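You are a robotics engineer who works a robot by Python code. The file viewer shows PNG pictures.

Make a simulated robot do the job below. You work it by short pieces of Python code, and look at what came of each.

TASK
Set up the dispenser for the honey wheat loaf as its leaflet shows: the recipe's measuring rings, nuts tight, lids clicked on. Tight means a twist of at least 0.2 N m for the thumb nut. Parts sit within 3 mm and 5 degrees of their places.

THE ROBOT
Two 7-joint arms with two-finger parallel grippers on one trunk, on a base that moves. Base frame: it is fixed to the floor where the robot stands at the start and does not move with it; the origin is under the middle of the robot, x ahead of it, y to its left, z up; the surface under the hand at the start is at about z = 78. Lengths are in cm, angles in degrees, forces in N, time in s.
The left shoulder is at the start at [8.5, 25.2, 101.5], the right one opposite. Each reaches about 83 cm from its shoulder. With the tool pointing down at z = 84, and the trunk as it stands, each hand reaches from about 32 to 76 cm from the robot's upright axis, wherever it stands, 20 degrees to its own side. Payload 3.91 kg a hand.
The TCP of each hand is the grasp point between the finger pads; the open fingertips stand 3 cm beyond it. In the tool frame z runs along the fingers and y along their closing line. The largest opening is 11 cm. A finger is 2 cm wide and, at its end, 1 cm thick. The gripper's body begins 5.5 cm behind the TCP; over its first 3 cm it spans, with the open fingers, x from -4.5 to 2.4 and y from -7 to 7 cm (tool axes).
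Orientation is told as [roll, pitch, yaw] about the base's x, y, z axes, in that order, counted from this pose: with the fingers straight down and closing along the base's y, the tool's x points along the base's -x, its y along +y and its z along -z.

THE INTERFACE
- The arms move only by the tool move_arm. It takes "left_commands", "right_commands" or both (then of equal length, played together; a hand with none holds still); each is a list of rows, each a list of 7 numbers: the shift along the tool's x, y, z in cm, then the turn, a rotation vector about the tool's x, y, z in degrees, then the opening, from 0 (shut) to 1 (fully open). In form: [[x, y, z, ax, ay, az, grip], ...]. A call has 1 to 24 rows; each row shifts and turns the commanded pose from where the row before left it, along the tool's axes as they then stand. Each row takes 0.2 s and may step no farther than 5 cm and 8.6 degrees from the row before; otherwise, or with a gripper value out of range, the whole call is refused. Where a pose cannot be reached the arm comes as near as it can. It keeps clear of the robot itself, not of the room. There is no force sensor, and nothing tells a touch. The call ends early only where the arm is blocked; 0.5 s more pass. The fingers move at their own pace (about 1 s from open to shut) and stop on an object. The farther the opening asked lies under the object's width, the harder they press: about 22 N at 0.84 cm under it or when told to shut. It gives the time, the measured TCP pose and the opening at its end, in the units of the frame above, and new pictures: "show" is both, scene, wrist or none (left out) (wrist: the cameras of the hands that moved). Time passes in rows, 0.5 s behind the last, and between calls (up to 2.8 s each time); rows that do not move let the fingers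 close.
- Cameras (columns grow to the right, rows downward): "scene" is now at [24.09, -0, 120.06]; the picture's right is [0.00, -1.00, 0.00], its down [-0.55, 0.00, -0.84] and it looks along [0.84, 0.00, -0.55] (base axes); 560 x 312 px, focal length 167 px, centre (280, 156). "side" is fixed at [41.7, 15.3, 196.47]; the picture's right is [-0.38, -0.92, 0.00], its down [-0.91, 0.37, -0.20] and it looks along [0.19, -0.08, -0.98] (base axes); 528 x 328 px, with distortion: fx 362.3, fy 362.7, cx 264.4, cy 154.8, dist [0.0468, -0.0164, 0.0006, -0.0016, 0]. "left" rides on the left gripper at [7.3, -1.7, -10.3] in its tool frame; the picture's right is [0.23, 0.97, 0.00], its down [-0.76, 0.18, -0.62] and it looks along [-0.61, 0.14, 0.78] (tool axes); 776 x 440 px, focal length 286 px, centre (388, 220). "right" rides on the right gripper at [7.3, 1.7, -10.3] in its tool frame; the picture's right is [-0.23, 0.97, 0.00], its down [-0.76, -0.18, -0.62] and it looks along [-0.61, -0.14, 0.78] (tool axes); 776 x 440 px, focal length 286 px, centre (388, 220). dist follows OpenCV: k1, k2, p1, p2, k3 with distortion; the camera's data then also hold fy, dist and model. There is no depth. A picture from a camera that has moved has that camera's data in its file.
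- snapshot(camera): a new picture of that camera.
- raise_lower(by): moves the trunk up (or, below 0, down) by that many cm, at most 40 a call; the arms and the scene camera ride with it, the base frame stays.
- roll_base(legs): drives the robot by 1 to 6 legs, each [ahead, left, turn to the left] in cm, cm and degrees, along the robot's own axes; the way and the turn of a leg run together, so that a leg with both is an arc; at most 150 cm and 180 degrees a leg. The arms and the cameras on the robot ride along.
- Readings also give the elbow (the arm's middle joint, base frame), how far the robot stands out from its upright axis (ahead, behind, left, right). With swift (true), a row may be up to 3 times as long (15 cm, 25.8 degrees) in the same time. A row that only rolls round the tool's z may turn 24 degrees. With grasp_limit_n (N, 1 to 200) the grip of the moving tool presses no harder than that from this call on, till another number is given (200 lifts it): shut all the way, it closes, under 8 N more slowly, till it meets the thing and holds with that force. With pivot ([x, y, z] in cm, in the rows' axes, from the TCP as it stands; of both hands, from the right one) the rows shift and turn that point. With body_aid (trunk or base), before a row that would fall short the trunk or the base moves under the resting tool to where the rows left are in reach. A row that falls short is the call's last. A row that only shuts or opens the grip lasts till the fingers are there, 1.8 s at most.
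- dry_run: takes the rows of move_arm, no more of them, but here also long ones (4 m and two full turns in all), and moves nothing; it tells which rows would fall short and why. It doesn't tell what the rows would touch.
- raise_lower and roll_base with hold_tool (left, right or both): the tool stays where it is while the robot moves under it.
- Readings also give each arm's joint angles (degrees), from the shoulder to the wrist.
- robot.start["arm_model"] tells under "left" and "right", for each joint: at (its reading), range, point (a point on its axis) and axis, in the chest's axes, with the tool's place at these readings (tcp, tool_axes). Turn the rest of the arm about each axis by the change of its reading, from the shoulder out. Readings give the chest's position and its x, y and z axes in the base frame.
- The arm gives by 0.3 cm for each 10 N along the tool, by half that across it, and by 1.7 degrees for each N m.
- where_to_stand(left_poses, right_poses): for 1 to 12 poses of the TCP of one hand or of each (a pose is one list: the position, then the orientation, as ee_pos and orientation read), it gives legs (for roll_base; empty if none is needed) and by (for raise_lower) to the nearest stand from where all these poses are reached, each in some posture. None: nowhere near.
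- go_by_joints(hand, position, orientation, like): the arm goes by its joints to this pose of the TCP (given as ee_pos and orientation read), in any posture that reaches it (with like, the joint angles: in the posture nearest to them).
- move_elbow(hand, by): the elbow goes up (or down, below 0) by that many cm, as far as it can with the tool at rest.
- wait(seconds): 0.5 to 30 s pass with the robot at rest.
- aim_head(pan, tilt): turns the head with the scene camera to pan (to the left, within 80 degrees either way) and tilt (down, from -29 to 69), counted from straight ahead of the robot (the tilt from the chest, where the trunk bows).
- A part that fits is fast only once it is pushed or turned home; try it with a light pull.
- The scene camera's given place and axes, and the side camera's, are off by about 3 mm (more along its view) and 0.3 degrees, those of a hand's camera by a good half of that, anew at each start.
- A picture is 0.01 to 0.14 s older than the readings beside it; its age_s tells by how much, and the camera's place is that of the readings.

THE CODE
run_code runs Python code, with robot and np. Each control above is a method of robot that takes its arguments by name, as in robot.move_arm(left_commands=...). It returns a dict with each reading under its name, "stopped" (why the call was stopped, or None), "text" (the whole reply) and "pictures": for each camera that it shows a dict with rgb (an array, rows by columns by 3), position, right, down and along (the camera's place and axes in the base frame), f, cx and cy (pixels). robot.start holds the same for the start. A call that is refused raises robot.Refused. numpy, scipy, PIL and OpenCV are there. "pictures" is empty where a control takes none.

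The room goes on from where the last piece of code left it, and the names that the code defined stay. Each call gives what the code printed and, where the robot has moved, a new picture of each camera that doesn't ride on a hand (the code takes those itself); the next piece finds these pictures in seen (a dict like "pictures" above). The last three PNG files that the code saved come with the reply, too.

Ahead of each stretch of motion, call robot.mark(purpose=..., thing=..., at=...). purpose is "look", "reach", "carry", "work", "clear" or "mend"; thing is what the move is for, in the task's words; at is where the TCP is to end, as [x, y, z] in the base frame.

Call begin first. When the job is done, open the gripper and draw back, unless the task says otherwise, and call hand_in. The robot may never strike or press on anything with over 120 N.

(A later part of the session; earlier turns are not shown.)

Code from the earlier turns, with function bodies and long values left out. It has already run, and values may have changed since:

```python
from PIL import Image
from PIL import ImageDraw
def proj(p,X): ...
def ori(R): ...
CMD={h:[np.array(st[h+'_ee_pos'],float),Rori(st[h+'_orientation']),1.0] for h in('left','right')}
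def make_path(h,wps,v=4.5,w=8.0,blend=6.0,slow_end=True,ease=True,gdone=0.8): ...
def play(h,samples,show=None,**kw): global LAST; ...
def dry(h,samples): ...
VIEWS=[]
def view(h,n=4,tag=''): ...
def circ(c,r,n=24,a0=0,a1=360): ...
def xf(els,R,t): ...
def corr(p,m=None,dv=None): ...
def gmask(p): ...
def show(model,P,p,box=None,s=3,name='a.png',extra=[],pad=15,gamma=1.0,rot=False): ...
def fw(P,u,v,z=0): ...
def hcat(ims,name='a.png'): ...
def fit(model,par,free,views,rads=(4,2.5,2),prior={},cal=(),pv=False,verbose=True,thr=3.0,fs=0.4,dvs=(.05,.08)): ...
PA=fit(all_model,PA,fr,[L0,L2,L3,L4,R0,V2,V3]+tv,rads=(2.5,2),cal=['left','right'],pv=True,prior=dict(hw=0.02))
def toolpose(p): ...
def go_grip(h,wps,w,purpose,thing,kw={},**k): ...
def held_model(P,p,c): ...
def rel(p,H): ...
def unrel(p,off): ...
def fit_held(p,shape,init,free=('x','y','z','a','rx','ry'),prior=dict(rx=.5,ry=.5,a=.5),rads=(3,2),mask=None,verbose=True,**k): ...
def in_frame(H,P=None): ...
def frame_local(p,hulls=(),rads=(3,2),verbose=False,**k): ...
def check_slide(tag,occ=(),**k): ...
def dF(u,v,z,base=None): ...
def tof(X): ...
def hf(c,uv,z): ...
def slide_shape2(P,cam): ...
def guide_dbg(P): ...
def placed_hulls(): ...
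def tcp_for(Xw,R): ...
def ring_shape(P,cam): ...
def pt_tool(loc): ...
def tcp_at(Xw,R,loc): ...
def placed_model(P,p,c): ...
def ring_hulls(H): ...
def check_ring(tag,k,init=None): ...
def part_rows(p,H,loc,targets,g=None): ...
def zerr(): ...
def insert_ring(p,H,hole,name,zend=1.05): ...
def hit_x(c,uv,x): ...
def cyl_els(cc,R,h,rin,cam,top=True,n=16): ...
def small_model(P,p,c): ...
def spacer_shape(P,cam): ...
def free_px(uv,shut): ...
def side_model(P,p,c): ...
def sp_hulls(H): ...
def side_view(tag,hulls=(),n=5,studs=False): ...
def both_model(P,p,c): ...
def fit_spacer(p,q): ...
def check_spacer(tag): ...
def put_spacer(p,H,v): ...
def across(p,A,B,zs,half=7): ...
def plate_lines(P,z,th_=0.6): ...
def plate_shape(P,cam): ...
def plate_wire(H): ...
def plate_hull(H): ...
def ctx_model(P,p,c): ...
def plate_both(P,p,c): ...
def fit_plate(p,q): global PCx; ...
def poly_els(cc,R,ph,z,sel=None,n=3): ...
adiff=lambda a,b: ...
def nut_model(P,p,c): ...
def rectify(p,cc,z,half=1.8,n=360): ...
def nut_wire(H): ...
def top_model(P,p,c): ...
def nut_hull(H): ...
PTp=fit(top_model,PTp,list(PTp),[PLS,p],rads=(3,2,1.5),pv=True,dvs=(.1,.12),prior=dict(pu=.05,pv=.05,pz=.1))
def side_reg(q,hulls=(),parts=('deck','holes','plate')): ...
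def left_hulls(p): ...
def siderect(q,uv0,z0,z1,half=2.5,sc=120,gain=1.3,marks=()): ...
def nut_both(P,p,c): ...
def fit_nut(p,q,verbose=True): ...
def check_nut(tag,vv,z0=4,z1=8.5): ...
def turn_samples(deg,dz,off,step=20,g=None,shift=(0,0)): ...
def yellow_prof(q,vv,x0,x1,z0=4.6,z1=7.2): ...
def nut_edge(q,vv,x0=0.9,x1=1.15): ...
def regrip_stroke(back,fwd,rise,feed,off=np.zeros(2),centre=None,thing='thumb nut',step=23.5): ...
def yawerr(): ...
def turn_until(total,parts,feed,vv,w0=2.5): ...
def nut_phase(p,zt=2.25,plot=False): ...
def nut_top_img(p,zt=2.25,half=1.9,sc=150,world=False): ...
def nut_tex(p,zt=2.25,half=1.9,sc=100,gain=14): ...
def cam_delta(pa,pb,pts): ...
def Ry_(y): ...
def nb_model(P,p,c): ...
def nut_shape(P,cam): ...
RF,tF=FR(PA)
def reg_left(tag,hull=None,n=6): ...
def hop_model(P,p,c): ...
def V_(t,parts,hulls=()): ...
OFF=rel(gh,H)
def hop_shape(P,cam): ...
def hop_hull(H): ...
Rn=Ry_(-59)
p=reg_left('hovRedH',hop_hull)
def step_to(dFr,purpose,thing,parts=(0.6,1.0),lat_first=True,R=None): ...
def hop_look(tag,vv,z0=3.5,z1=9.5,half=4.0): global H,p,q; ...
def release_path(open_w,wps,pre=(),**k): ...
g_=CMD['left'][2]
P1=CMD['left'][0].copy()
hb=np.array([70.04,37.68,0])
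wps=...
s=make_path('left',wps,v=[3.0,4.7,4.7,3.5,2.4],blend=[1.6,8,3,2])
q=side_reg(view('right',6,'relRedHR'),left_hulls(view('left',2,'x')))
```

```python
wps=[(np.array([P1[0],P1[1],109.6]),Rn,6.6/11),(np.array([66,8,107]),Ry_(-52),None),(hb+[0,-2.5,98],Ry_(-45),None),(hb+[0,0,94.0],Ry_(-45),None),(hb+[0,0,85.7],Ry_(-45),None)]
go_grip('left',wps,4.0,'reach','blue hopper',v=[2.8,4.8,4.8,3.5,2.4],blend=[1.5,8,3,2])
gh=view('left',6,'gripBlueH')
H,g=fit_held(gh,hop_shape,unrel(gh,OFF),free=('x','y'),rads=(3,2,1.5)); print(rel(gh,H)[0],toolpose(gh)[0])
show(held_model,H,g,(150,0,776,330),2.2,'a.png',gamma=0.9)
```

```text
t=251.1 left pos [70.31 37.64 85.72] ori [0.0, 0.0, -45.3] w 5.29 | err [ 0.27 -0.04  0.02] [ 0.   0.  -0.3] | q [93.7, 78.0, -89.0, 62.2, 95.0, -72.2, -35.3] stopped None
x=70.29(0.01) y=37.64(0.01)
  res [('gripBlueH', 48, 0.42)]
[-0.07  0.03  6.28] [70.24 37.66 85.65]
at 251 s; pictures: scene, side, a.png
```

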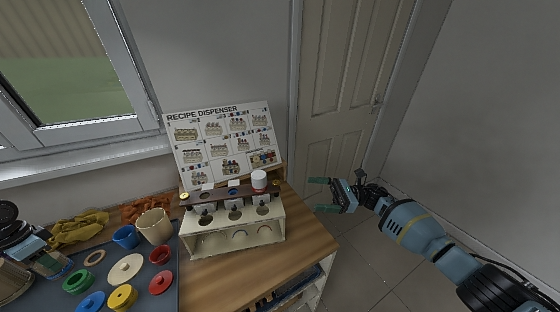

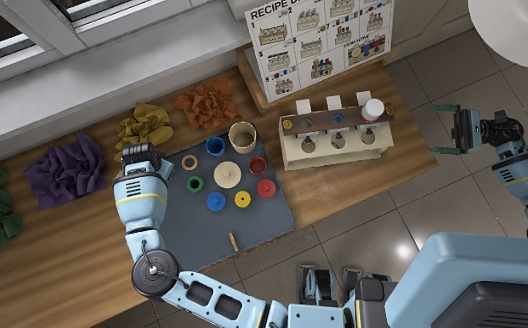

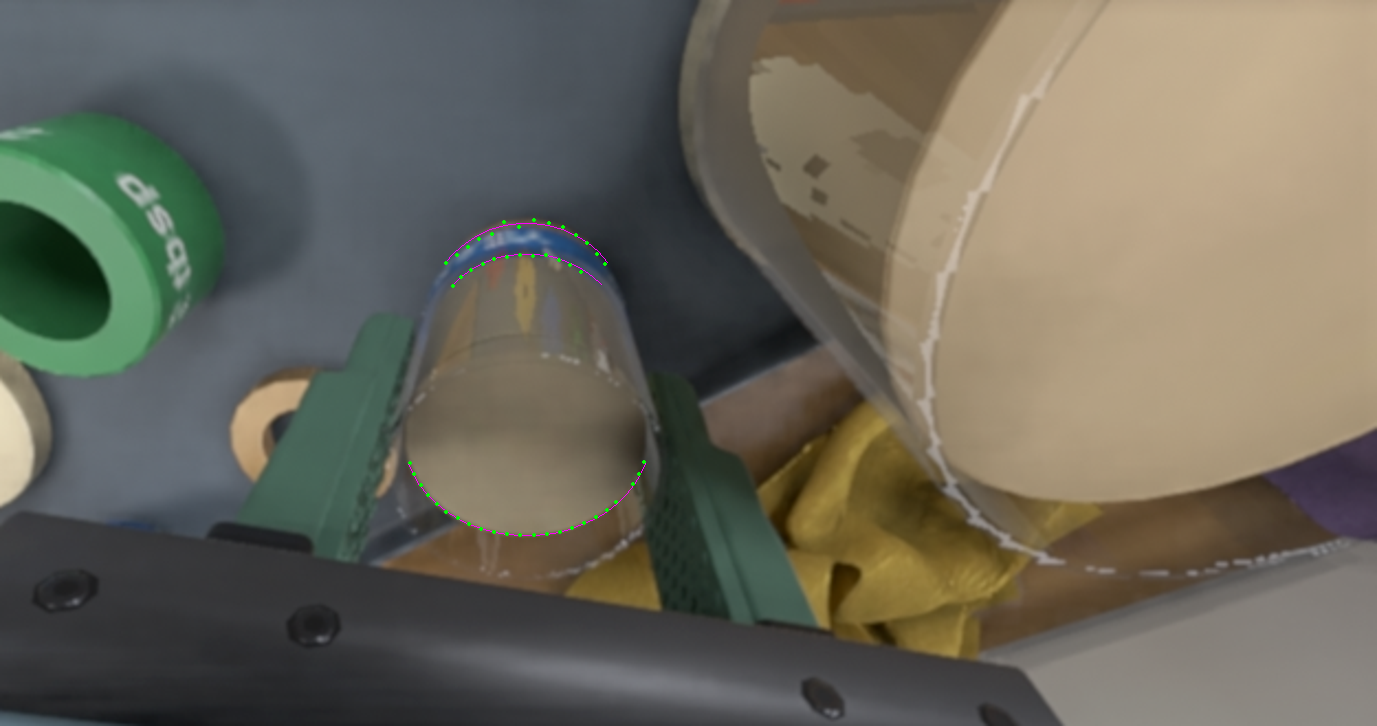

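```python
OFF=rel(gh,H); P0_=CMD['left'][0].copy()
tgt=fw(PA,0.17,0.05,6.25)-Rn@OFF[0]; print(tgt)
wps=[(P0_+[0,0,9],Ry_(-45),None),(np.array([68.3,19,106.0]),Ry_(-50),None),(np.array([64.8,-2,107.4]),Ry_(-55),None),(tgt+[0,0,2.9],Rn,None),(tgt,Rn,None)]
s=make_path('left',wps,v=[2.6,3.8,3.8,3.8,1.4],blend=[5,6,6,2.0]); dry('left',s)
print(np.array([tof(x[0]-[0,0,7.1]).round(1) for x in s[-12:]]))
robot.mark(purpose='carry',thing='blue hopper',at=s[-1][0].round(1).tolist()); play('left',s)
hop_look('hovBlueH',0)
```

```text
[ 62.   -16.21 104.1 ]
22 rows; every row is in reach
[[-2.  30.5  7.7]
 [-1.7 26.8  7.9]
 [-1.4 23.1  8.2]
 [-1.1 19.5  8.4]
 [-0.8 15.8  8.6]
 [-0.6 12.1  8.6]
 [-0.4  8.4  8.6]
 [-0.2  4.7  8.5]
 [ 0.1  1.   8.2]
 [ 0.1  0.1  6.9]
 [ 0.1  0.1  5.9]
 [ 0.1  0.1  5.4]]
t=255.9 left pos [ 61.93 -16.18 104.1 ] ori [0.2, 0.0, -59.2] w 5.29 | err [-0.07  0.03 -0.  ] [ 0.1  -0.17 -0.2 ] | q [113.3, 26.4, -80.0, 75.7, 87.5, -100.0, 16.5] stopped None
(array([ 0.01, -0.05,  6.28]), array([ 0.26, -0.22,  0.49])) [-0.12  0.01  6.28] zerr -0.0
at 256 s; pictures: scene, side, a.png
```

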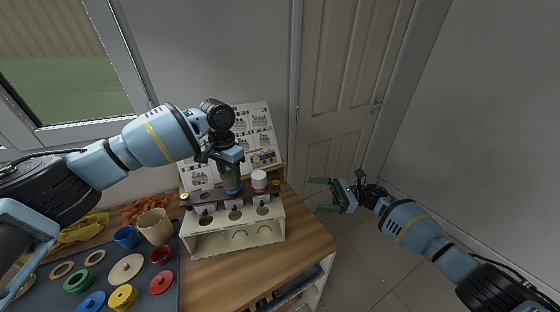

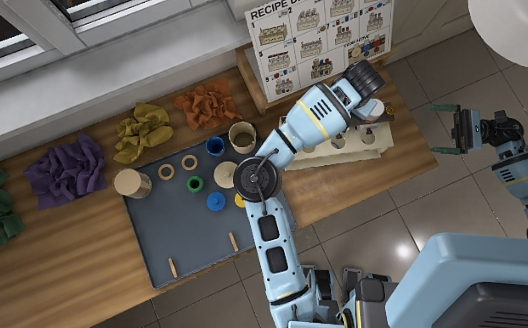

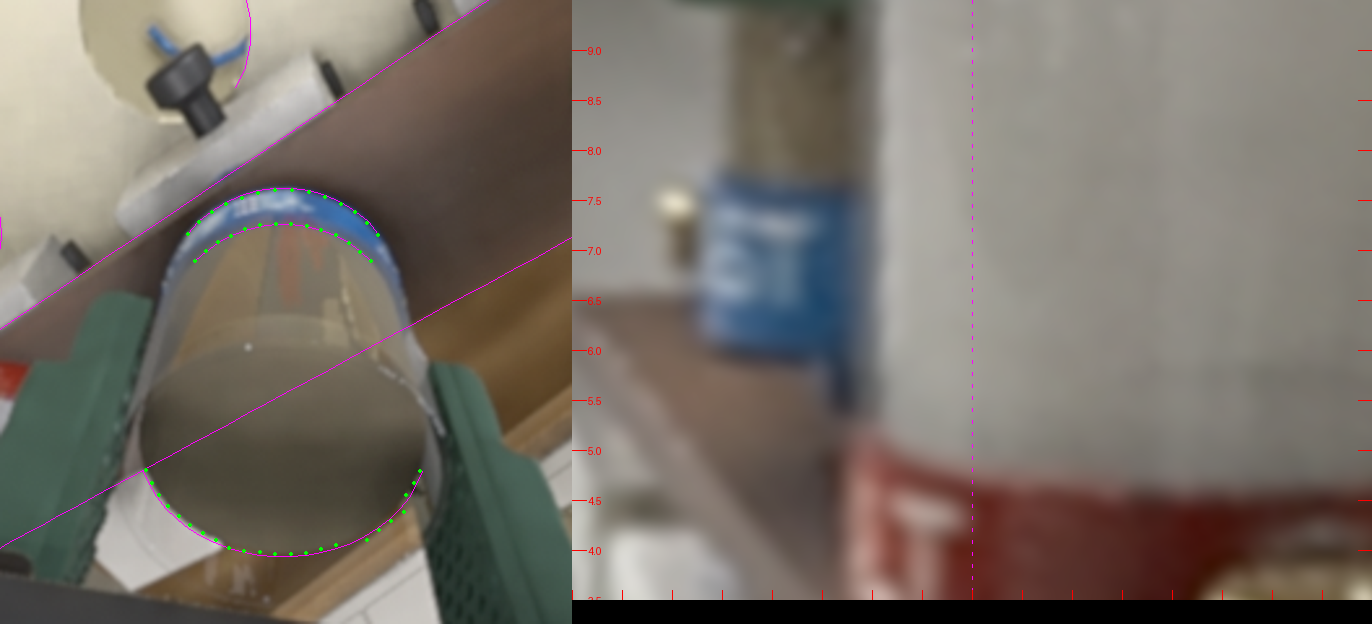

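```python
def top_model2(P,p,c):
    e=top_model(P,p,c); cam=RF.T@(c['position']-tF); ex=[]
    for vv in p.get('pholes',()):
        ex+=[circ([P['pu'],P['pv']+vv,P['pz']],1.61,24)]
    return e+xf(ex,RF,tF)
p['pholes']=(9,); dv0=p['dv'].copy()
fit(top_model2,PTp,[],[p],rads=(2,1.5),pv=True,dvs=(.1,.12))
H,g=fit_held(p,hop_shape,unrel(p,OFF),free=('x','y'),rads=(2,1.5),verbose=False); print(dv0,p['dv'],in_frame(H))
show(top_model2,PTp,p,(130,0,640,260),2.8,'a.png',gamma=0.8)
```

```text
res [('hovBlueH', 116, 0.16)]
  dv [[0.01, -0.07, -0.03, -0.01, -0.03, 0.07]]
[-0.01 -0.07 -0.    0.01 -0.04  0.08] [ 0.01 -0.07 -0.03 -0.01 -0.03  0.07] (array([ 0.01, -0.03,  6.31]), array([ 0.25, -0.24,  0.5 ]))
at 256 s; pictures: a.png
```

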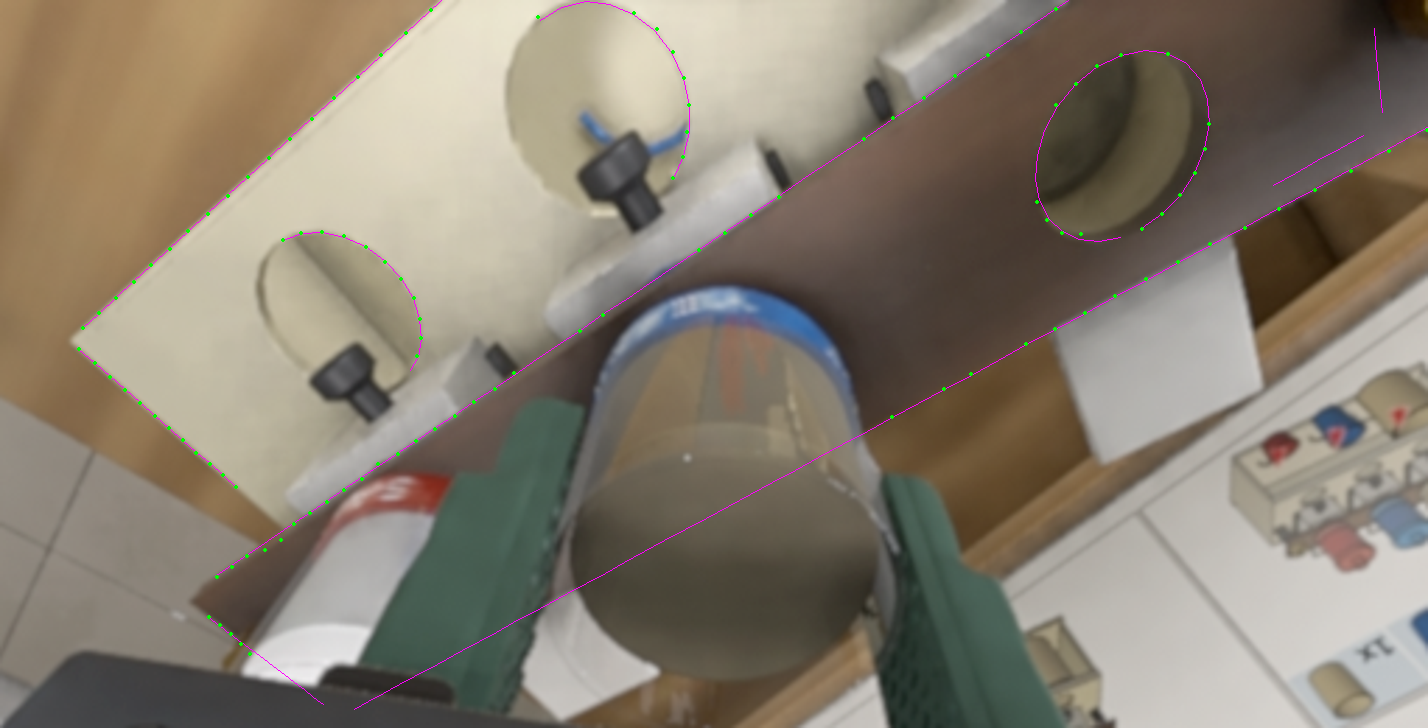

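```python
step_to([-0.01,0.05,-1.55],'carry','blue hopper',parts=(0.22,0.5,0.8,1.0))
hop_look('dnBlueH',0)
```

```text
t=257.0 left pos [ 61.92 -16.21 102.82] ori [0.1, 0.0, -59.2] w 5.29 | err [-0.09 -0.05  0.27] [ 0.05 -0.09 -0.2 ] | q [111.9, 26.6, -80.2, 75.9, 86.6, -98.8, 16.4] stopped None
(array([ 0.01, -0.05,  4.94]), array([ 0.2 , -0.19,  0.46])) [-0.12 -0.02  6.28] zerr 0.27
at 257 s; pictures: scene, side, a.png
```

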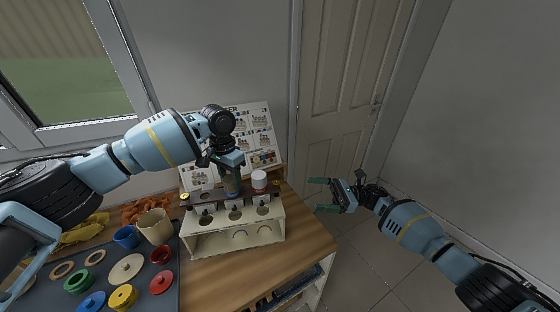

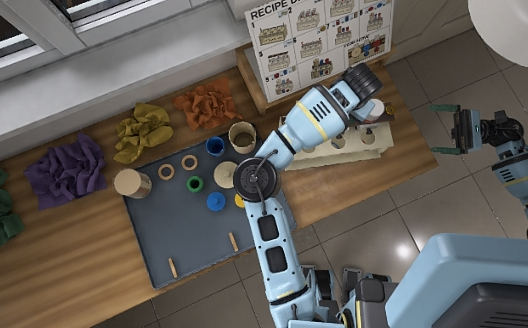

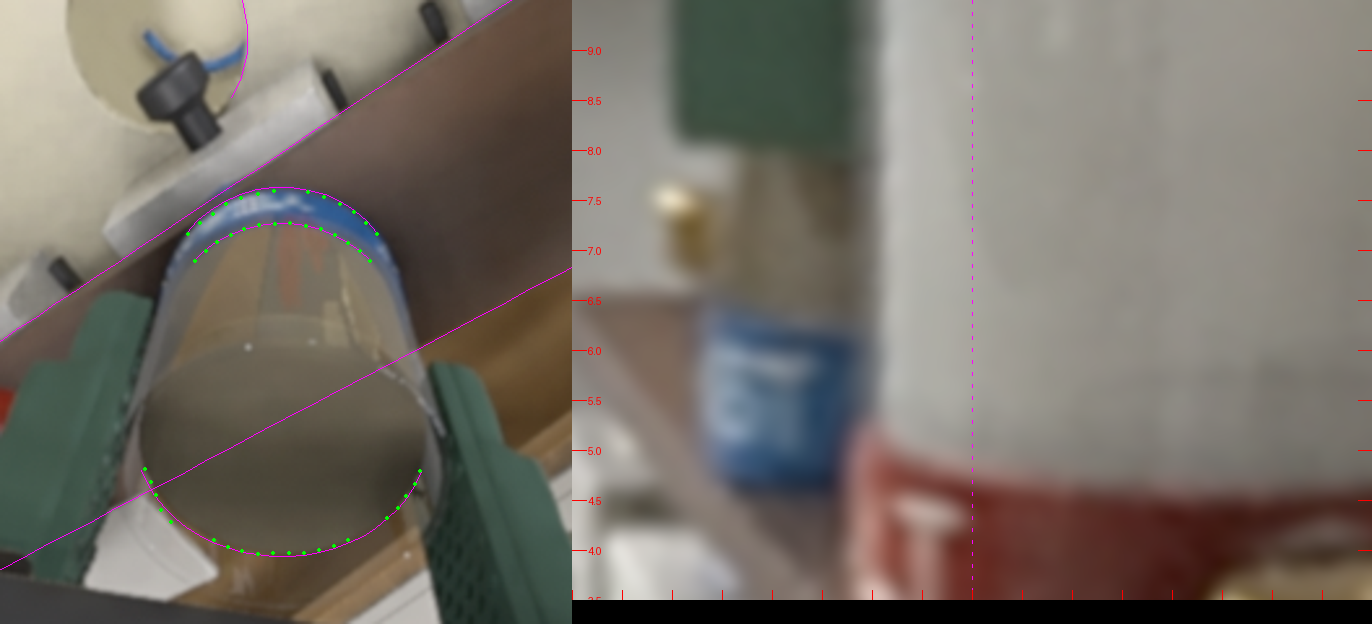

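```python
VW={v['tag']:v for v in VIEWS}
def hopc_model(P,p,c):
    cam=c['position']; cc=np.array([P['x'],P['y']]); a=np.degrees(np.arctan2(cam[1]-cc[1],cam[0]-cc[0])); E=p['parts']; e=[]
    if 'b0' in E: e+=[circ([*cc,P['zb0']],P['R'],30,a-70,a+70)]
    if 'c' in E: e+=[circ([*cc,P['zc']],P['Rc'],60)]
    return e
init=dict(x=69.27,y=47.02,R=4.2,zb0=79.35,zc=89.15,Rc=4.0)
vs=[V_('gripBlueH',('b0','c')),V_('hovNB',('b0','c')),V_('tray1',('b0',)),V_('gripNB',('b0',)),V_('preRedH',('b0',))]
Pc=fit(hopc_model,init,['x','y','zc','Rc','R'],vs,rads=(6,4,2),pv=True,dvs=(.08,.1))
ims=[show(hopc_model,Pc,v,None,3,None,gamma=0.8) for v in vs]
hcat([i.resize((int(i.width*420/i.height),420)) for i in ims[:3]],'a.png')
```

```text
x=69.40(0.06) y=47.08(0.06) zc=89.28(0.05) Rc=3.92(0.03) R=4.13(0.03)
  res [('gripBlueH', 36, 0.16), ('hovNB', 40, 0.1), ('tray1', 26, 0.08), ('gripNB', 2, 0.06), ('preRedH', 5, 0.42)]
  dv [[0.04, 0.1, 0.02, -0.01, -0.05, -0.02], [-0.08, -0.08, -0.0, 0.03, -0.05, -0.01], [0.0, -0.02, 0.0, 0.03, 0.0, -0.01], [0.01, 0.01, -0.0, -0.01, 0.0, 0.0], [0.06, -0.05, -0.08, 0.06, 0.06, 0.01]]
at 257 s; pictures: a.png
```

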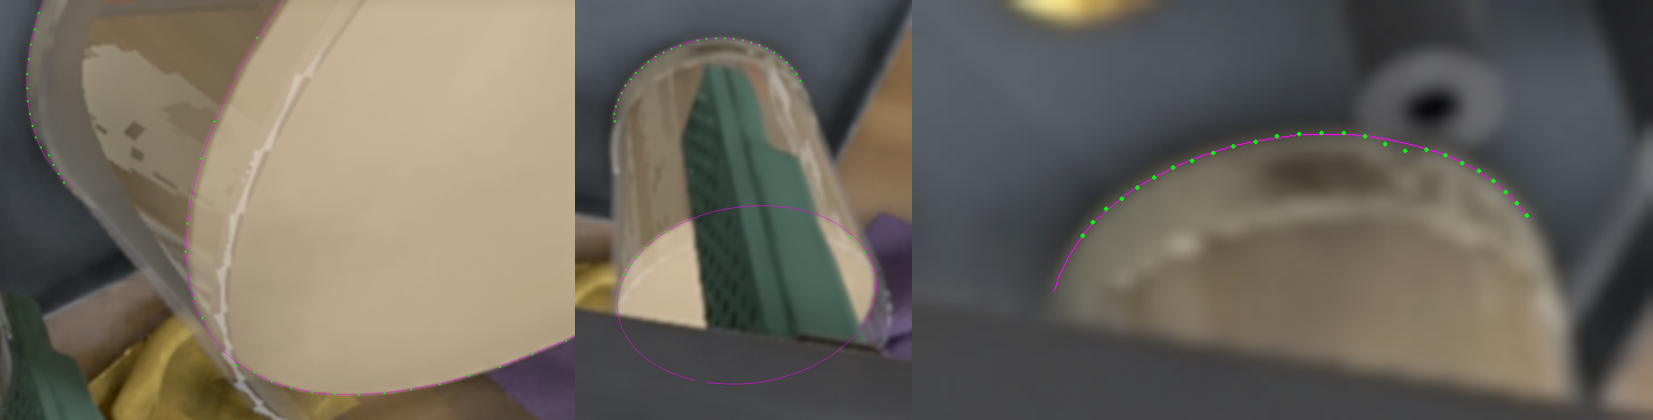

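```python
P1=CMD['left'][0].copy(); hc=np.array([69.17,47.12,0])
robot.mark(purpose='clear',thing='blue hopper',at=P1.round(1).tolist()); play('left',[(P1,Rn,6.4/11)])
wps=[(np.array([P1[0],P1[1],109.4]),Rn,6.8/11),(np.array([66,16,107]),Ry_(-52),9.6/11),(hc+[0,-3,101],Ry_(-45),None),(hc+[0,0,97.5],Ry_(-45),None),(hc+[0,0,89.8],Ry_(-45),None)]
s=make_path('left',wps,v=[2.8,4.8,4.8,3.5,2.4],blend=[1.5,8,3,2]); dry('left',s)
go_grip('left',wps,6.8,'reach','cream hopper',v=[2.8,4.8,4.8,3.5,2.4],blend=[1.5,8,3,2])
gh=view('left',6,'gripCreamH')
HS=dict(R=4.15,b1=1.61,c=9.92,Rc=3.93)
H,g=fit_held(gh,hop_shape,dict(x=69.4,y=47.08,z=79.36,rx=0.,ry=0.,a=0.),free=('x','y'),rads=(4,2,1.5)); print(rel(gh,H)[0],toolpose(gh)[0])
show(held_model,H,g,(150,0,626,330),2.6,'a.png',gamma=0.9)
```

```text
t=257.6 left pos [ 61.91 -16.17 102.53] ori [0.1, 0.1, -59.2] w 6.4 | err [-0.1  -0.01 -0.02] [ 0.14 -0.03 -0.2 ] | q [111.7, 26.6, -80.3, 76.0, 86.5, -98.6, 16.4] stopped None
21 rows; every row is in reach
t=262.7 left pos [69.48 47.07 89.88] ori [0.1, 0.0, -45.3] w 8.08 | err [ 0.31 -0.05  0.08] [ 0.07 -0.07 -0.3 ] | q [95.1, 80.8, -86.2, 49.1, 96.9, -77.5, -51.3] stopped None
x=69.39(0.01) y=47.06(0.01)
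  res [('gripCreamH', 37, 0.46)]
[ 0.08 -0.08 10.36] [69.48 47.   89.72]
at 263 s; pictures: scene, side, a.png
```

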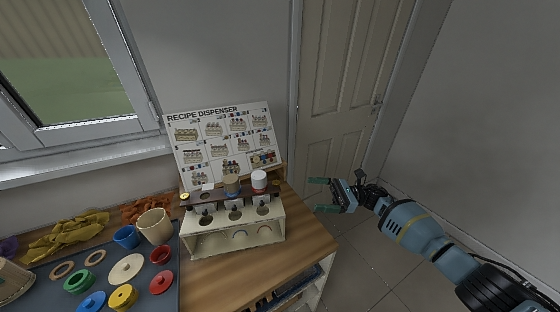

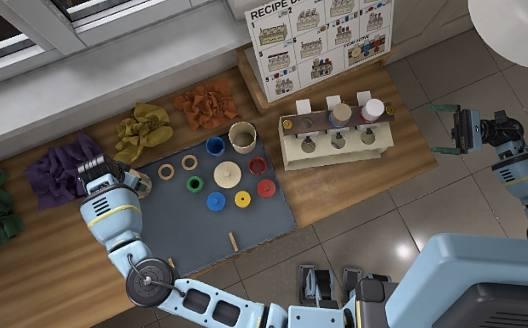

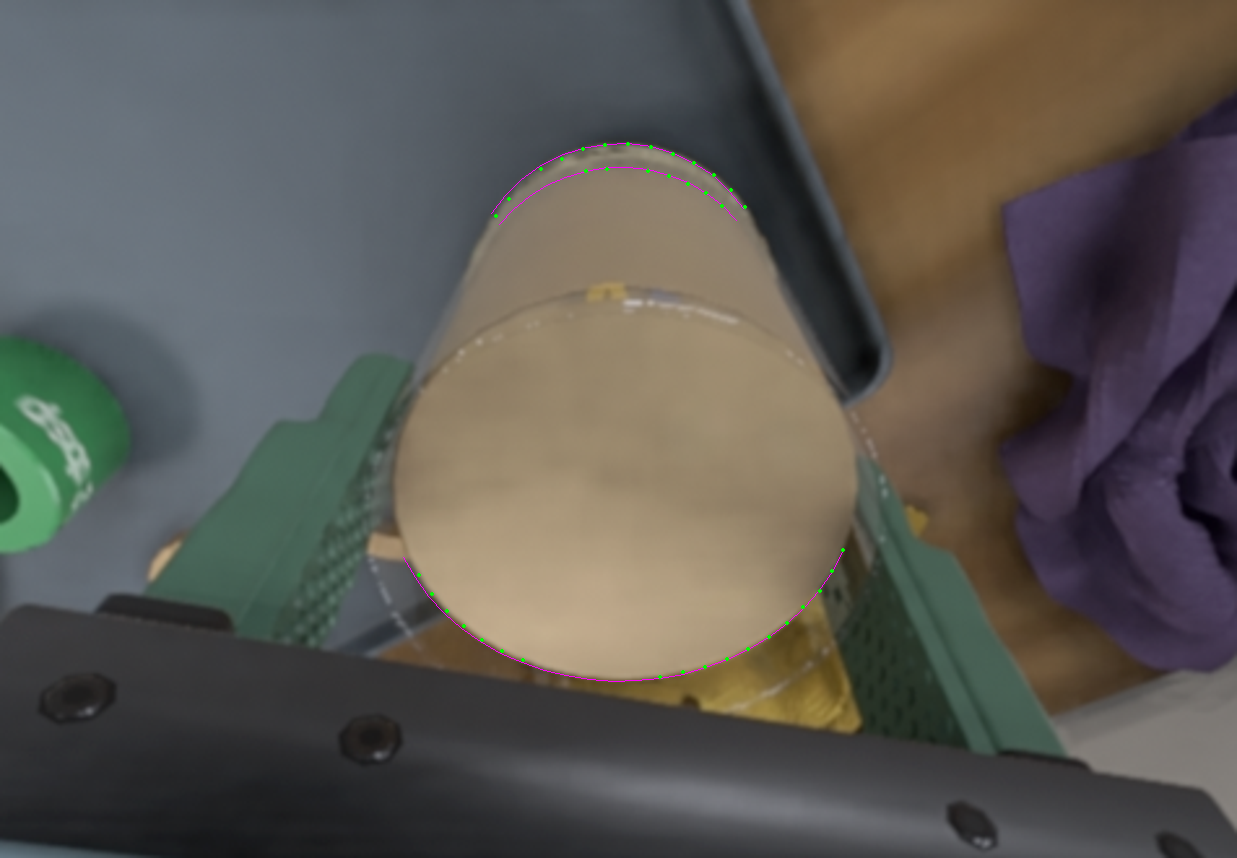

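```python
OFF=rel(gh,H); P0_=CMD['left'][0].copy()
tgt=fw(PA,0.15,9.02,6.55)-Rn@OFF[0]; print(tgt)
wps=[(P0_+[0,0,9],Ry_(-45),None),(np.array([68.3,27,109.6]),Ry_(-50),None),(np.array([66.2,6,110.9]),Ry_(-55),None),(tgt+[0,0,2.5],Rn,None),(tgt,Rn,None)]
s=make_path('left',wps,v=[2.6,3.6,3.6,3.4,1.2],blend=[5,6,6,1.5]); r=dry('left',s)
print(np.array([tof(x[0]-[0,0,11.2]).round(1) for x in s[-12:]]))
if 'every row is in reach' in r['text']:
    robot.mark(purpose='carry',thing='cream hopper',at=s[-1][0].round(1).tolist()); play('left',s)
    hop_look('hovCreamH',9,half=5)
    show(top_model2,PTp,p,(100,0,676,300),2.4,'b.png',gamma=0.8)
```

```text
[ 64.36  -7.59 108.49]
23 rows; every row is in reach
[[-3.5 37.   7.2]
 [-2.9 33.5  7.4]
 [-2.4 30.   7.7]
 [-1.9 26.6  7.9]
 [-1.4 23.1  8. ]
 [-1.  19.7  8.1]
 [-0.6 16.4  8.2]
 [-0.2 13.1  8.2]
 [ 0.2  9.8  8.1]
 [ 0.3  9.   7. ]
 [ 0.3  9.   6.1]
 [ 0.3  9.   5.7]]
t=267.8 left pos [ 64.44  -7.55 108.34] ori [-0.1, 0.1, -59.0] w 8.08 | err [ 0.08  0.04 -0.15] [0.03 0.14 0.  ] | q [117.4, 38.4, -79.6, 81.0, 91.6, -103.7, 10.7] stopped None
(array([0.07, 9.1 , 6.54]), array([-0.34,  0.2 ,  0.62])) [ 0.09 -0.01 10.36] zerr -0.15
at 268 s; pictures: scene, side, a.png, b.png
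```

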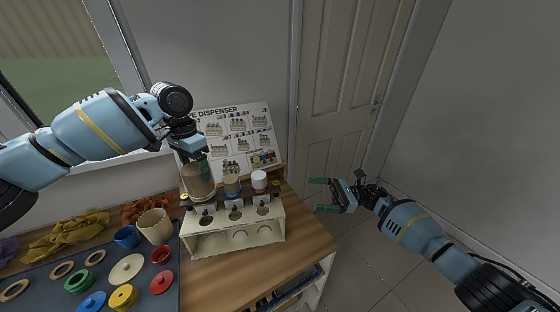

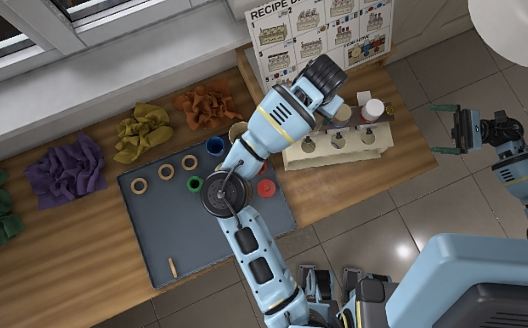

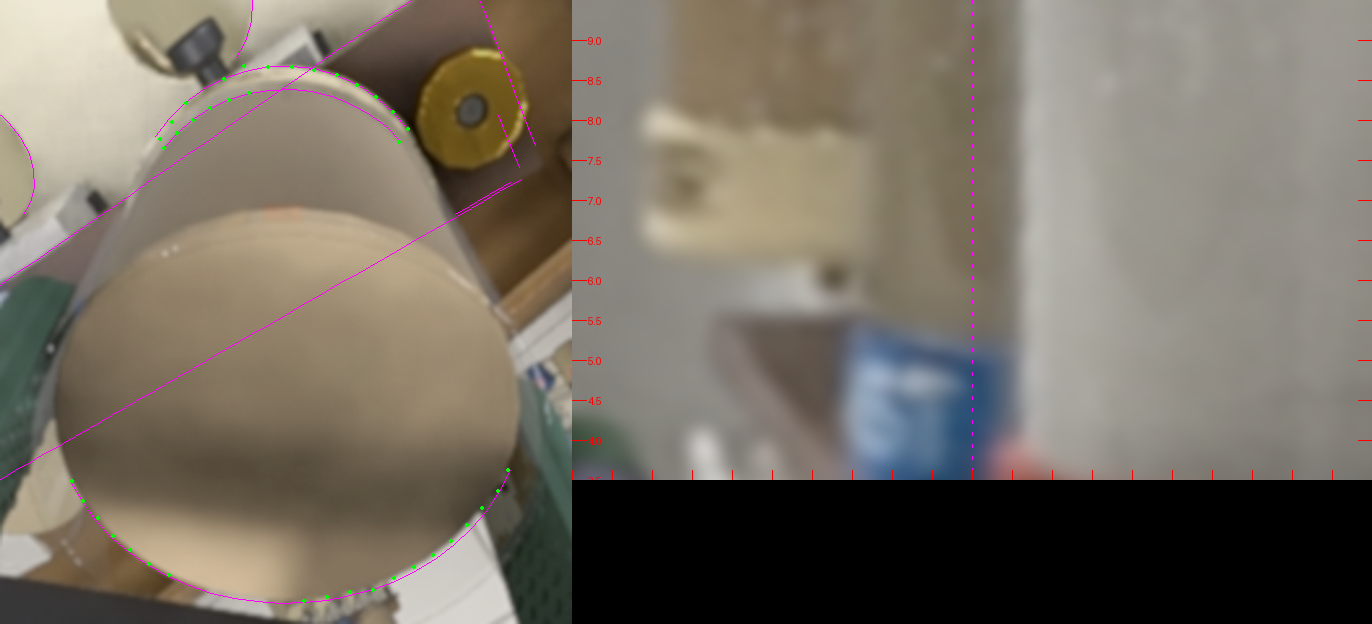

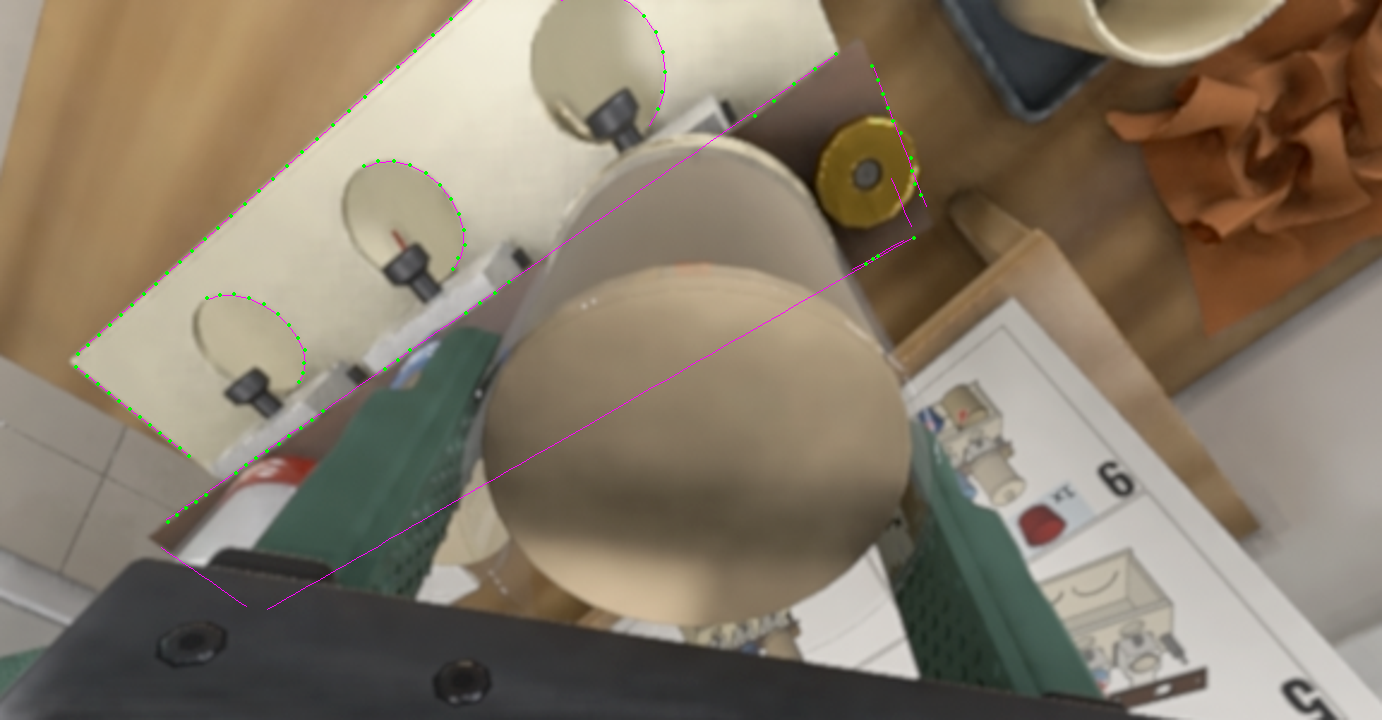

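```python
step_to([-0.05,-0.09,-1.75],'carry','cream hopper',parts=(0.2,0.42,0.65,0.85,1.0))
hop_look('dnCreamH',9,half=5)
```

```text
t=269.1 left pos [ 64.41  -7.63 106.72] ori [-0.1, 0.3, -59.2] w 8.08 | err [ 0.12  0.03 -0.02] [ 0.21  0.24 -0.2 ] | q [115.8, 38.3, -79.9, 81.2, 90.7, -102.4, 10.7] stopped None
(array([0.08, 8.97, 4.92]), array([-0.22,  0.53,  0.62])) [ 0.07 -0.02 10.36] zerr -0.02
at 269 s; pictures: scene, side, a.png
```

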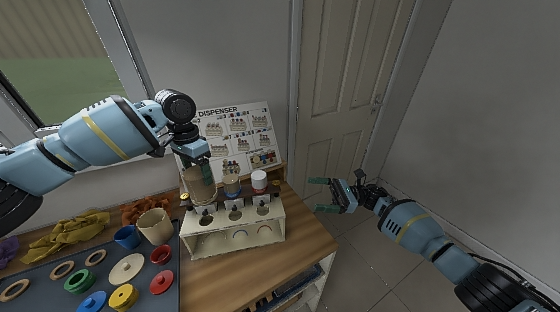

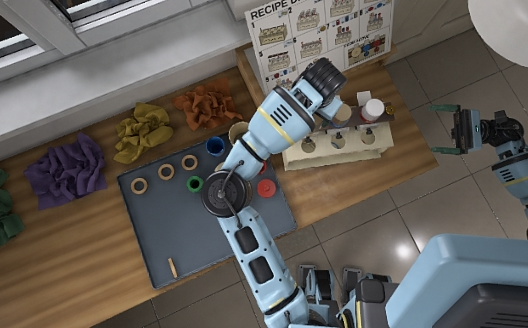

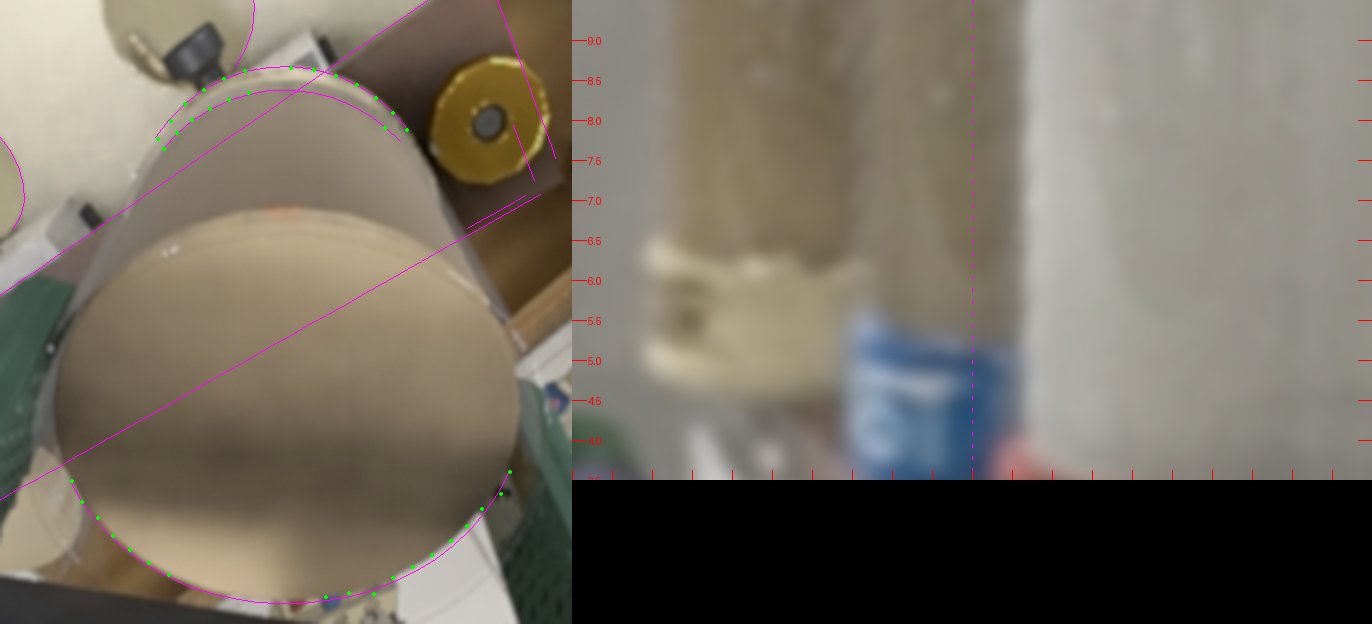

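```python
VW={v['tag']:v for v in VIEWS}
def seen_in(X,maxd=40,marg=25):
    out=[]
    for t,v in VW.items():
        if v.get('hand')!='left' or t in('x',): continue
        c=corr(v); d=(np.array(X)-c['position'])@c['along']
        if d<=1: continue
        uv=proj(c,np.array([X]))[0]; D=np.linalg.norm(np.array(X)-c['position'])
        if marg<uv[0]<776-marg and marg<uv[1]<400 and D<maxd and not gmask(v)[int(uv[1]),int(uv[0])]: out.append((t,uv,D,c['position']))
    return out
def sheet(X,r,items,name,n=5,sz=300):
    w=Image.new('RGB',(sz*n,sz*((len(items)+n-1)//n)))
    for i,(t,uv,D,pos) in enumerate(items):
        h=r*286/D*1.35; im=Image.fromarray(VW[t]['rgb']).crop((int(uv[0]-h),int(uv[1]-h),int(uv[0]+h),int(uv[1]+h))).resize((sz,sz),Image.BICUBIC)
        ImageDraw.Draw(im).text((3,3),t+' %.0f'%D,fill=(255,255,0)); w.paste(im,(sz*(i%n),sz*(i//n)))
    w.save(name)
for nm,X,r,f in(('red',(53.3,9.4,80),4,'a.png'),('blue',(55.7,26.2,80),4,'b.png'),('cream',(62.3,19.5,80),5.5,'c.png')):
    it=sorted(seen_in(X),key=lambda a:a[2])[:10]; print(nm,[(a[0],a[3].round().tolist()) for a in it]); sheet(X,r,it,f)
```

```text
red [('gripRed', [41.0, 24.0, 94.0]), ('tB6', [72.0, 1.0, 110.0]), ('tB4', [72.0, -6.0, 110.0]), ('tB2', [72.0, -6.0, 110.0]), ('tB3', [72.0, -6.0, 110.0]), ('tray1', [39.0, 32.0, 108.0]), ('tB1', [72.0, -6.0, 110.0])]
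blue [('gripB', [44.0, 39.0, 94.0]), ('gripBlue', [35.0, 19.0, 94.0]), ('tray1', [39.0, 32.0, 108.0])]
cream [('gripRedH', [64.0, 33.0, 96.0]), ('preNutA', [55.0, 35.0, 95.0]), ('preRedH', [64.0, 33.0, 102.0]), ('gripBlueH', [64.0, 42.0, 96.0]), ('gripB', [44.0, 39.0, 94.0]), ('hovNB', [55.0, 40.0, 104.0]), ('gripCreamH', [63.0, 51.0, 100.0]), ('setS1', [57.0, -7.0, 107.0]), ('hovS1', [56.0, -7.0, 108.0]), ('relCream', [57.0, -7.0, 108.0])]
at 269 s; pictures: a.png, b.png, c.png
```

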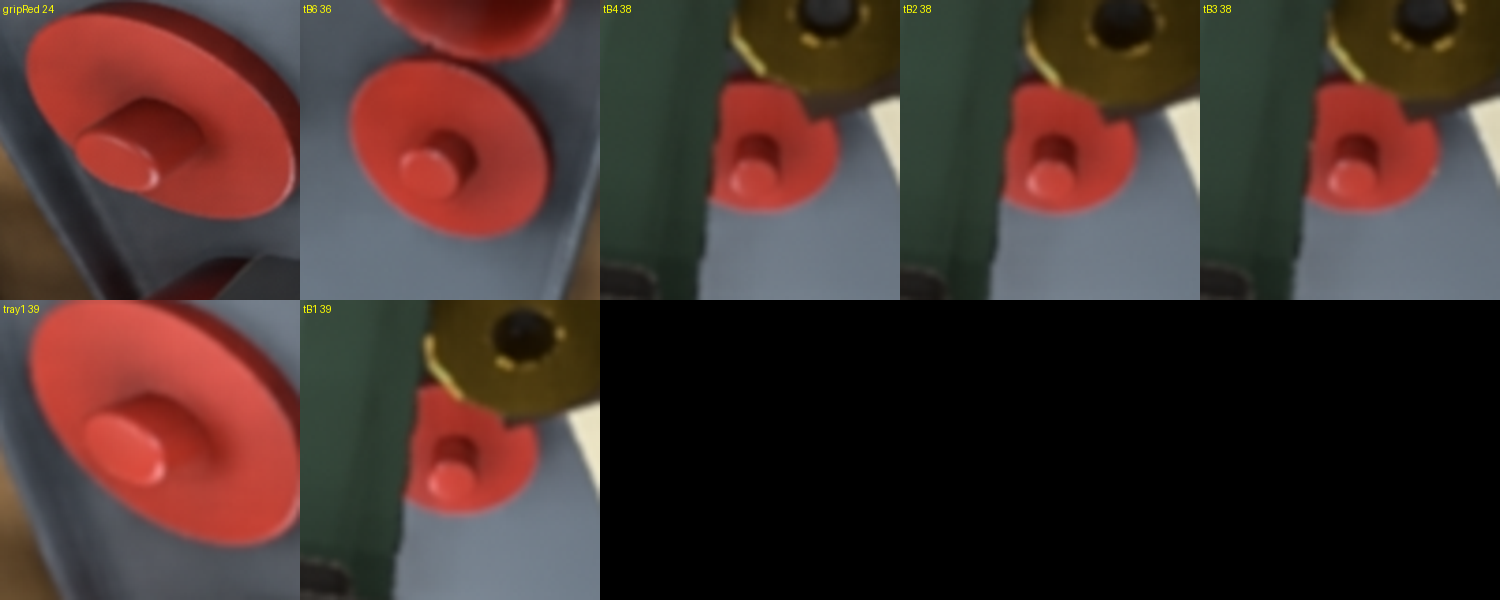

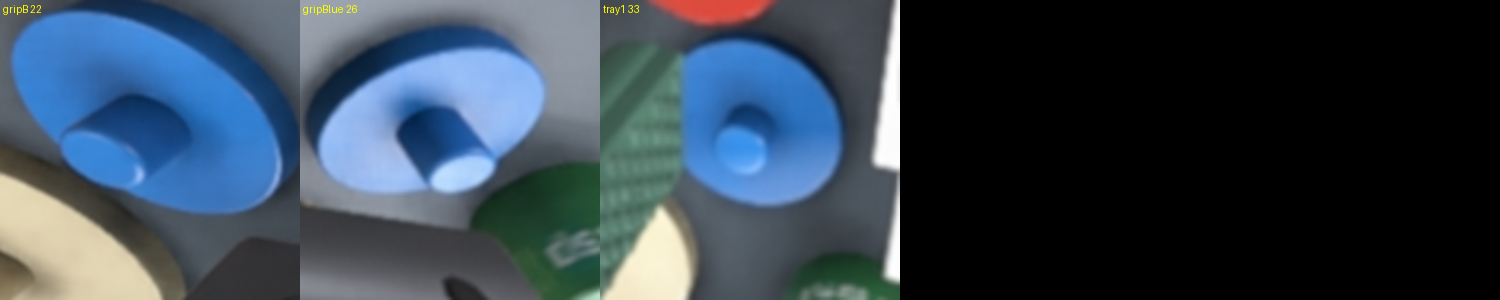

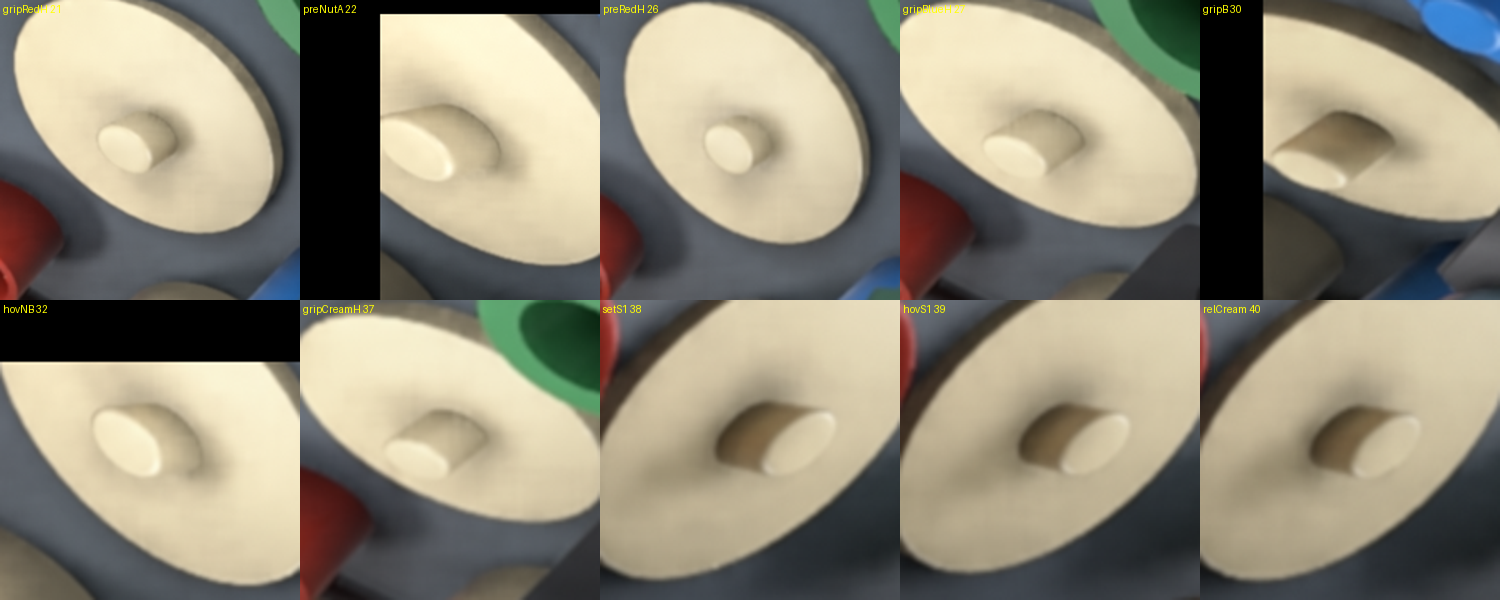

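```python
def lid_model(P,p,c):
    cam=c['position']; cc=np.array([P['x'],P['y']]); a=np.degrees(np.arctan2(cam[1]-cc[1],cam[0]-cc[0])); E=p['parts']; e=[]
    if 'top' in E: e+=[circ([*cc,P['zt']],P['R'],40)]
    if 'far' in E: e+=[circ([*cc,P['zt']],P['R'],24,a+100,a+260)]
    if 'bot' in E: e+=[circ([*cc,P['zt']-P['t']],P['R'],16,a-60,a+60)]
    if 'k' in E: e+=[circ([*cc,P['zt']+P['kh']],P['kr'],14),circ([*cc,P['zt']],P['kr'],7,a-60,a+60)]
    return e
def showall(model,P,vs,name,h=300,gamma=0.8):
    ims=[show(model,P,v,None,3,None,gamma=gamma,pad=8) for v in vs]; hcat([i.resize((int(i.width*h/i.height),h)) for i in ims],name)
LP={}
init=dict(x=53.6,y=9.4,zt=79.2,R=3.1,t=0.7,kh=1.9,kr=0.9)
vs=[V_('gripRed',('top','k')),V_('tB6',('top','k')),V_('tray1',('top','k'))]
showall(lid_model,init,vs,'a.png')
LP['red']=fit(lid_model,init,['x','y','zt','R','kh','kr'],vs,rads=(6,4,3,2),pv=True,dvs=(.08,.1))
showall(lid_model,LP['red'],vs,'b.png')
```

```text
x=52.90(0.06) y=9.61(0.07) zt=79.41(0.09) R=3.01(0.01) kh=1.67(0.02) kr=0.85(0.01)
  res [('gripRed', 59, 0.16), ('tB6', 58, 0.09), ('tray1', 60, 0.08)]
  dv [[0.04, 0.02, 0.03, 0.01, 0.05, 0.01], [0.01, 0.02, 0.0, -0.01, 0.01, -0.01], [-0.03, -0.01, -0.02, 0.01, -0.01, 0.02]]
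at 269 s; pictures: a.png, b.png
```

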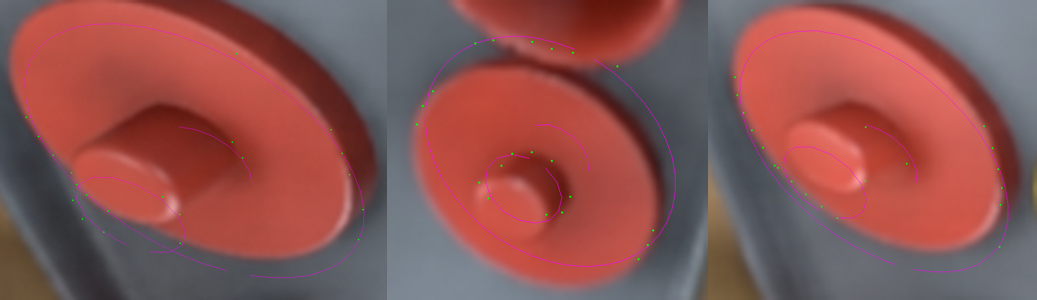

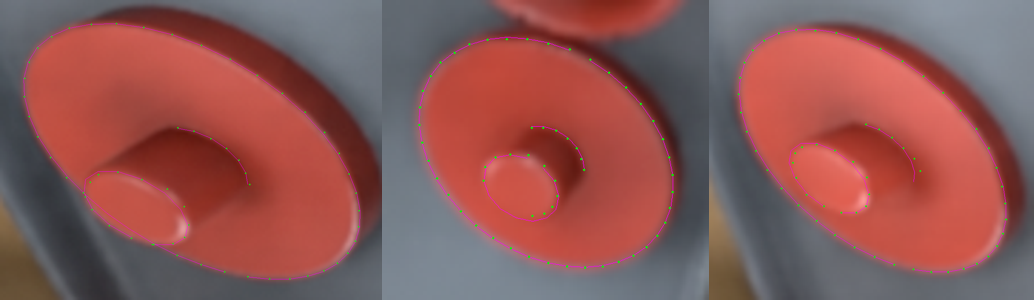

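```python
vs=[V_('gripRed',('top','k','bot')),V_('tB6',('top','k')),V_('tray1',('top','k','bot'))]
LP['red']=fit(lid_model,{**LP['red'],'t':0.9},['x','y','zt','R','kh','kr','t'],vs,rads=(3,2),pv=True,dvs=(.08,.1))
vsb=[V_('gripB',('top','k','bot')),V_('gripBlue',('top','k','bot')),V_('tray1',('top','k'))]
LP['blue']=fit(lid_model,{**LP['red'],'x':55.4,'y':26.3},['x','y'],vsb,rads=(6,4,3),pv=False)
LP['blue']=fit(lid_model,LP['blue'],['x','y','zt','R','t'],vsb,rads=(3,2),pv=True,dvs=(.08,.1))
showall(lid_model,LP['blue'],vsb,'a.png')
vsc=[V_('gripRedH',('top','k','bot')),V_('preRedH',('top','k')),V_('gripBlueH',('top','k')),V_('hovS1',('top','k'))]
LP['cream']=fit(lid_model,{**LP['red'],'x':62.2,'y':19.7,'R':4.4},['x','y','R'],vsc,rads=(8,6,4,3),pv=False)
LP['cream']=fit(lid_model,LP['cream'],['x','y','zt','R','t','kh','kr'],vsc,rads=(3,2),pv=True,dvs=(.08,.1))
showall(lid_model,LP['cream'],vsc,'b.png',h=280)
```

```text
x=52.90(0.06) y=9.61(0.07) zt=79.42(0.09) R=3.01(0.01) kh=1.67(0.02) kr=0.85(0.01) t=0.91(0.02)
  res [('gripRed', 75, 0.16), ('tB6', 58, 0.11), ('tray1', 76, 0.13)]
  dv [[0.02, 0.02, 0.04, 0.01, 0.05, 0.01], [0.0, 0.02, 0.01, -0.01, 0.0, -0.01], [-0.01, -0.01, -0.03, 0.02, -0.01, 0.02]]
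x=55.22(0.01) y=26.04(0.01)
  res [('gripB', 74, 0.34), ('gripBlue', 69, 1.3), ('tray1', 48, 0.62)]
x=55.27(0.08) y=26.01(0.06) zt=79.36(0.09) R=3.02(0.01) t=0.97(0.02)
  res [('gripB', 74, 0.18), ('gripBlue', 69, 0.19), ('tray1', 49, 0.11)]
  dv [[-0.01, -0.02, 0.02, 0.02, 0.04, 0.04], [0.04, -0.01, -0.04, 0.01, 0.05, -0.0], [-0.04, 0.01, 0.01, 0.0, -0.03, -0.01]]
x=61.92(0.01) y=19.67(0.01) R=4.38(0.00)
  res [('gripRedH', 76, 0.46), ('preRedH', 59, 1.74), ('gripBlueH', 56, 0.49), ('hovS1', 61, 0.5)]
x=61.88(0.05) y=19.50(0.05) zt=79.27(0.07) R=4.41(0.01) t=0.96(0.03) kh=1.60(0.01) kr=0.84(0.01)
  res [('gripRedH', 76, 0.12), ('preRedH', 57, 0.14), ('gripBlueH', 56, 0.2), ('hovS1', 61, 0.13)]
  dv [[0.01, 0.03, -0.07, 0.02, -0.01, 0.0], [0.07, -0.05, -0.06, 0.06, 0.02, 0.04], [-0.08, -0.0, 0.04, 0.03, 0.02, 0.03], [-0.04, 0.01, 0.08, -0.01, -0.08, -0.0]]
at 269 s; pictures: a.png, b.png
```

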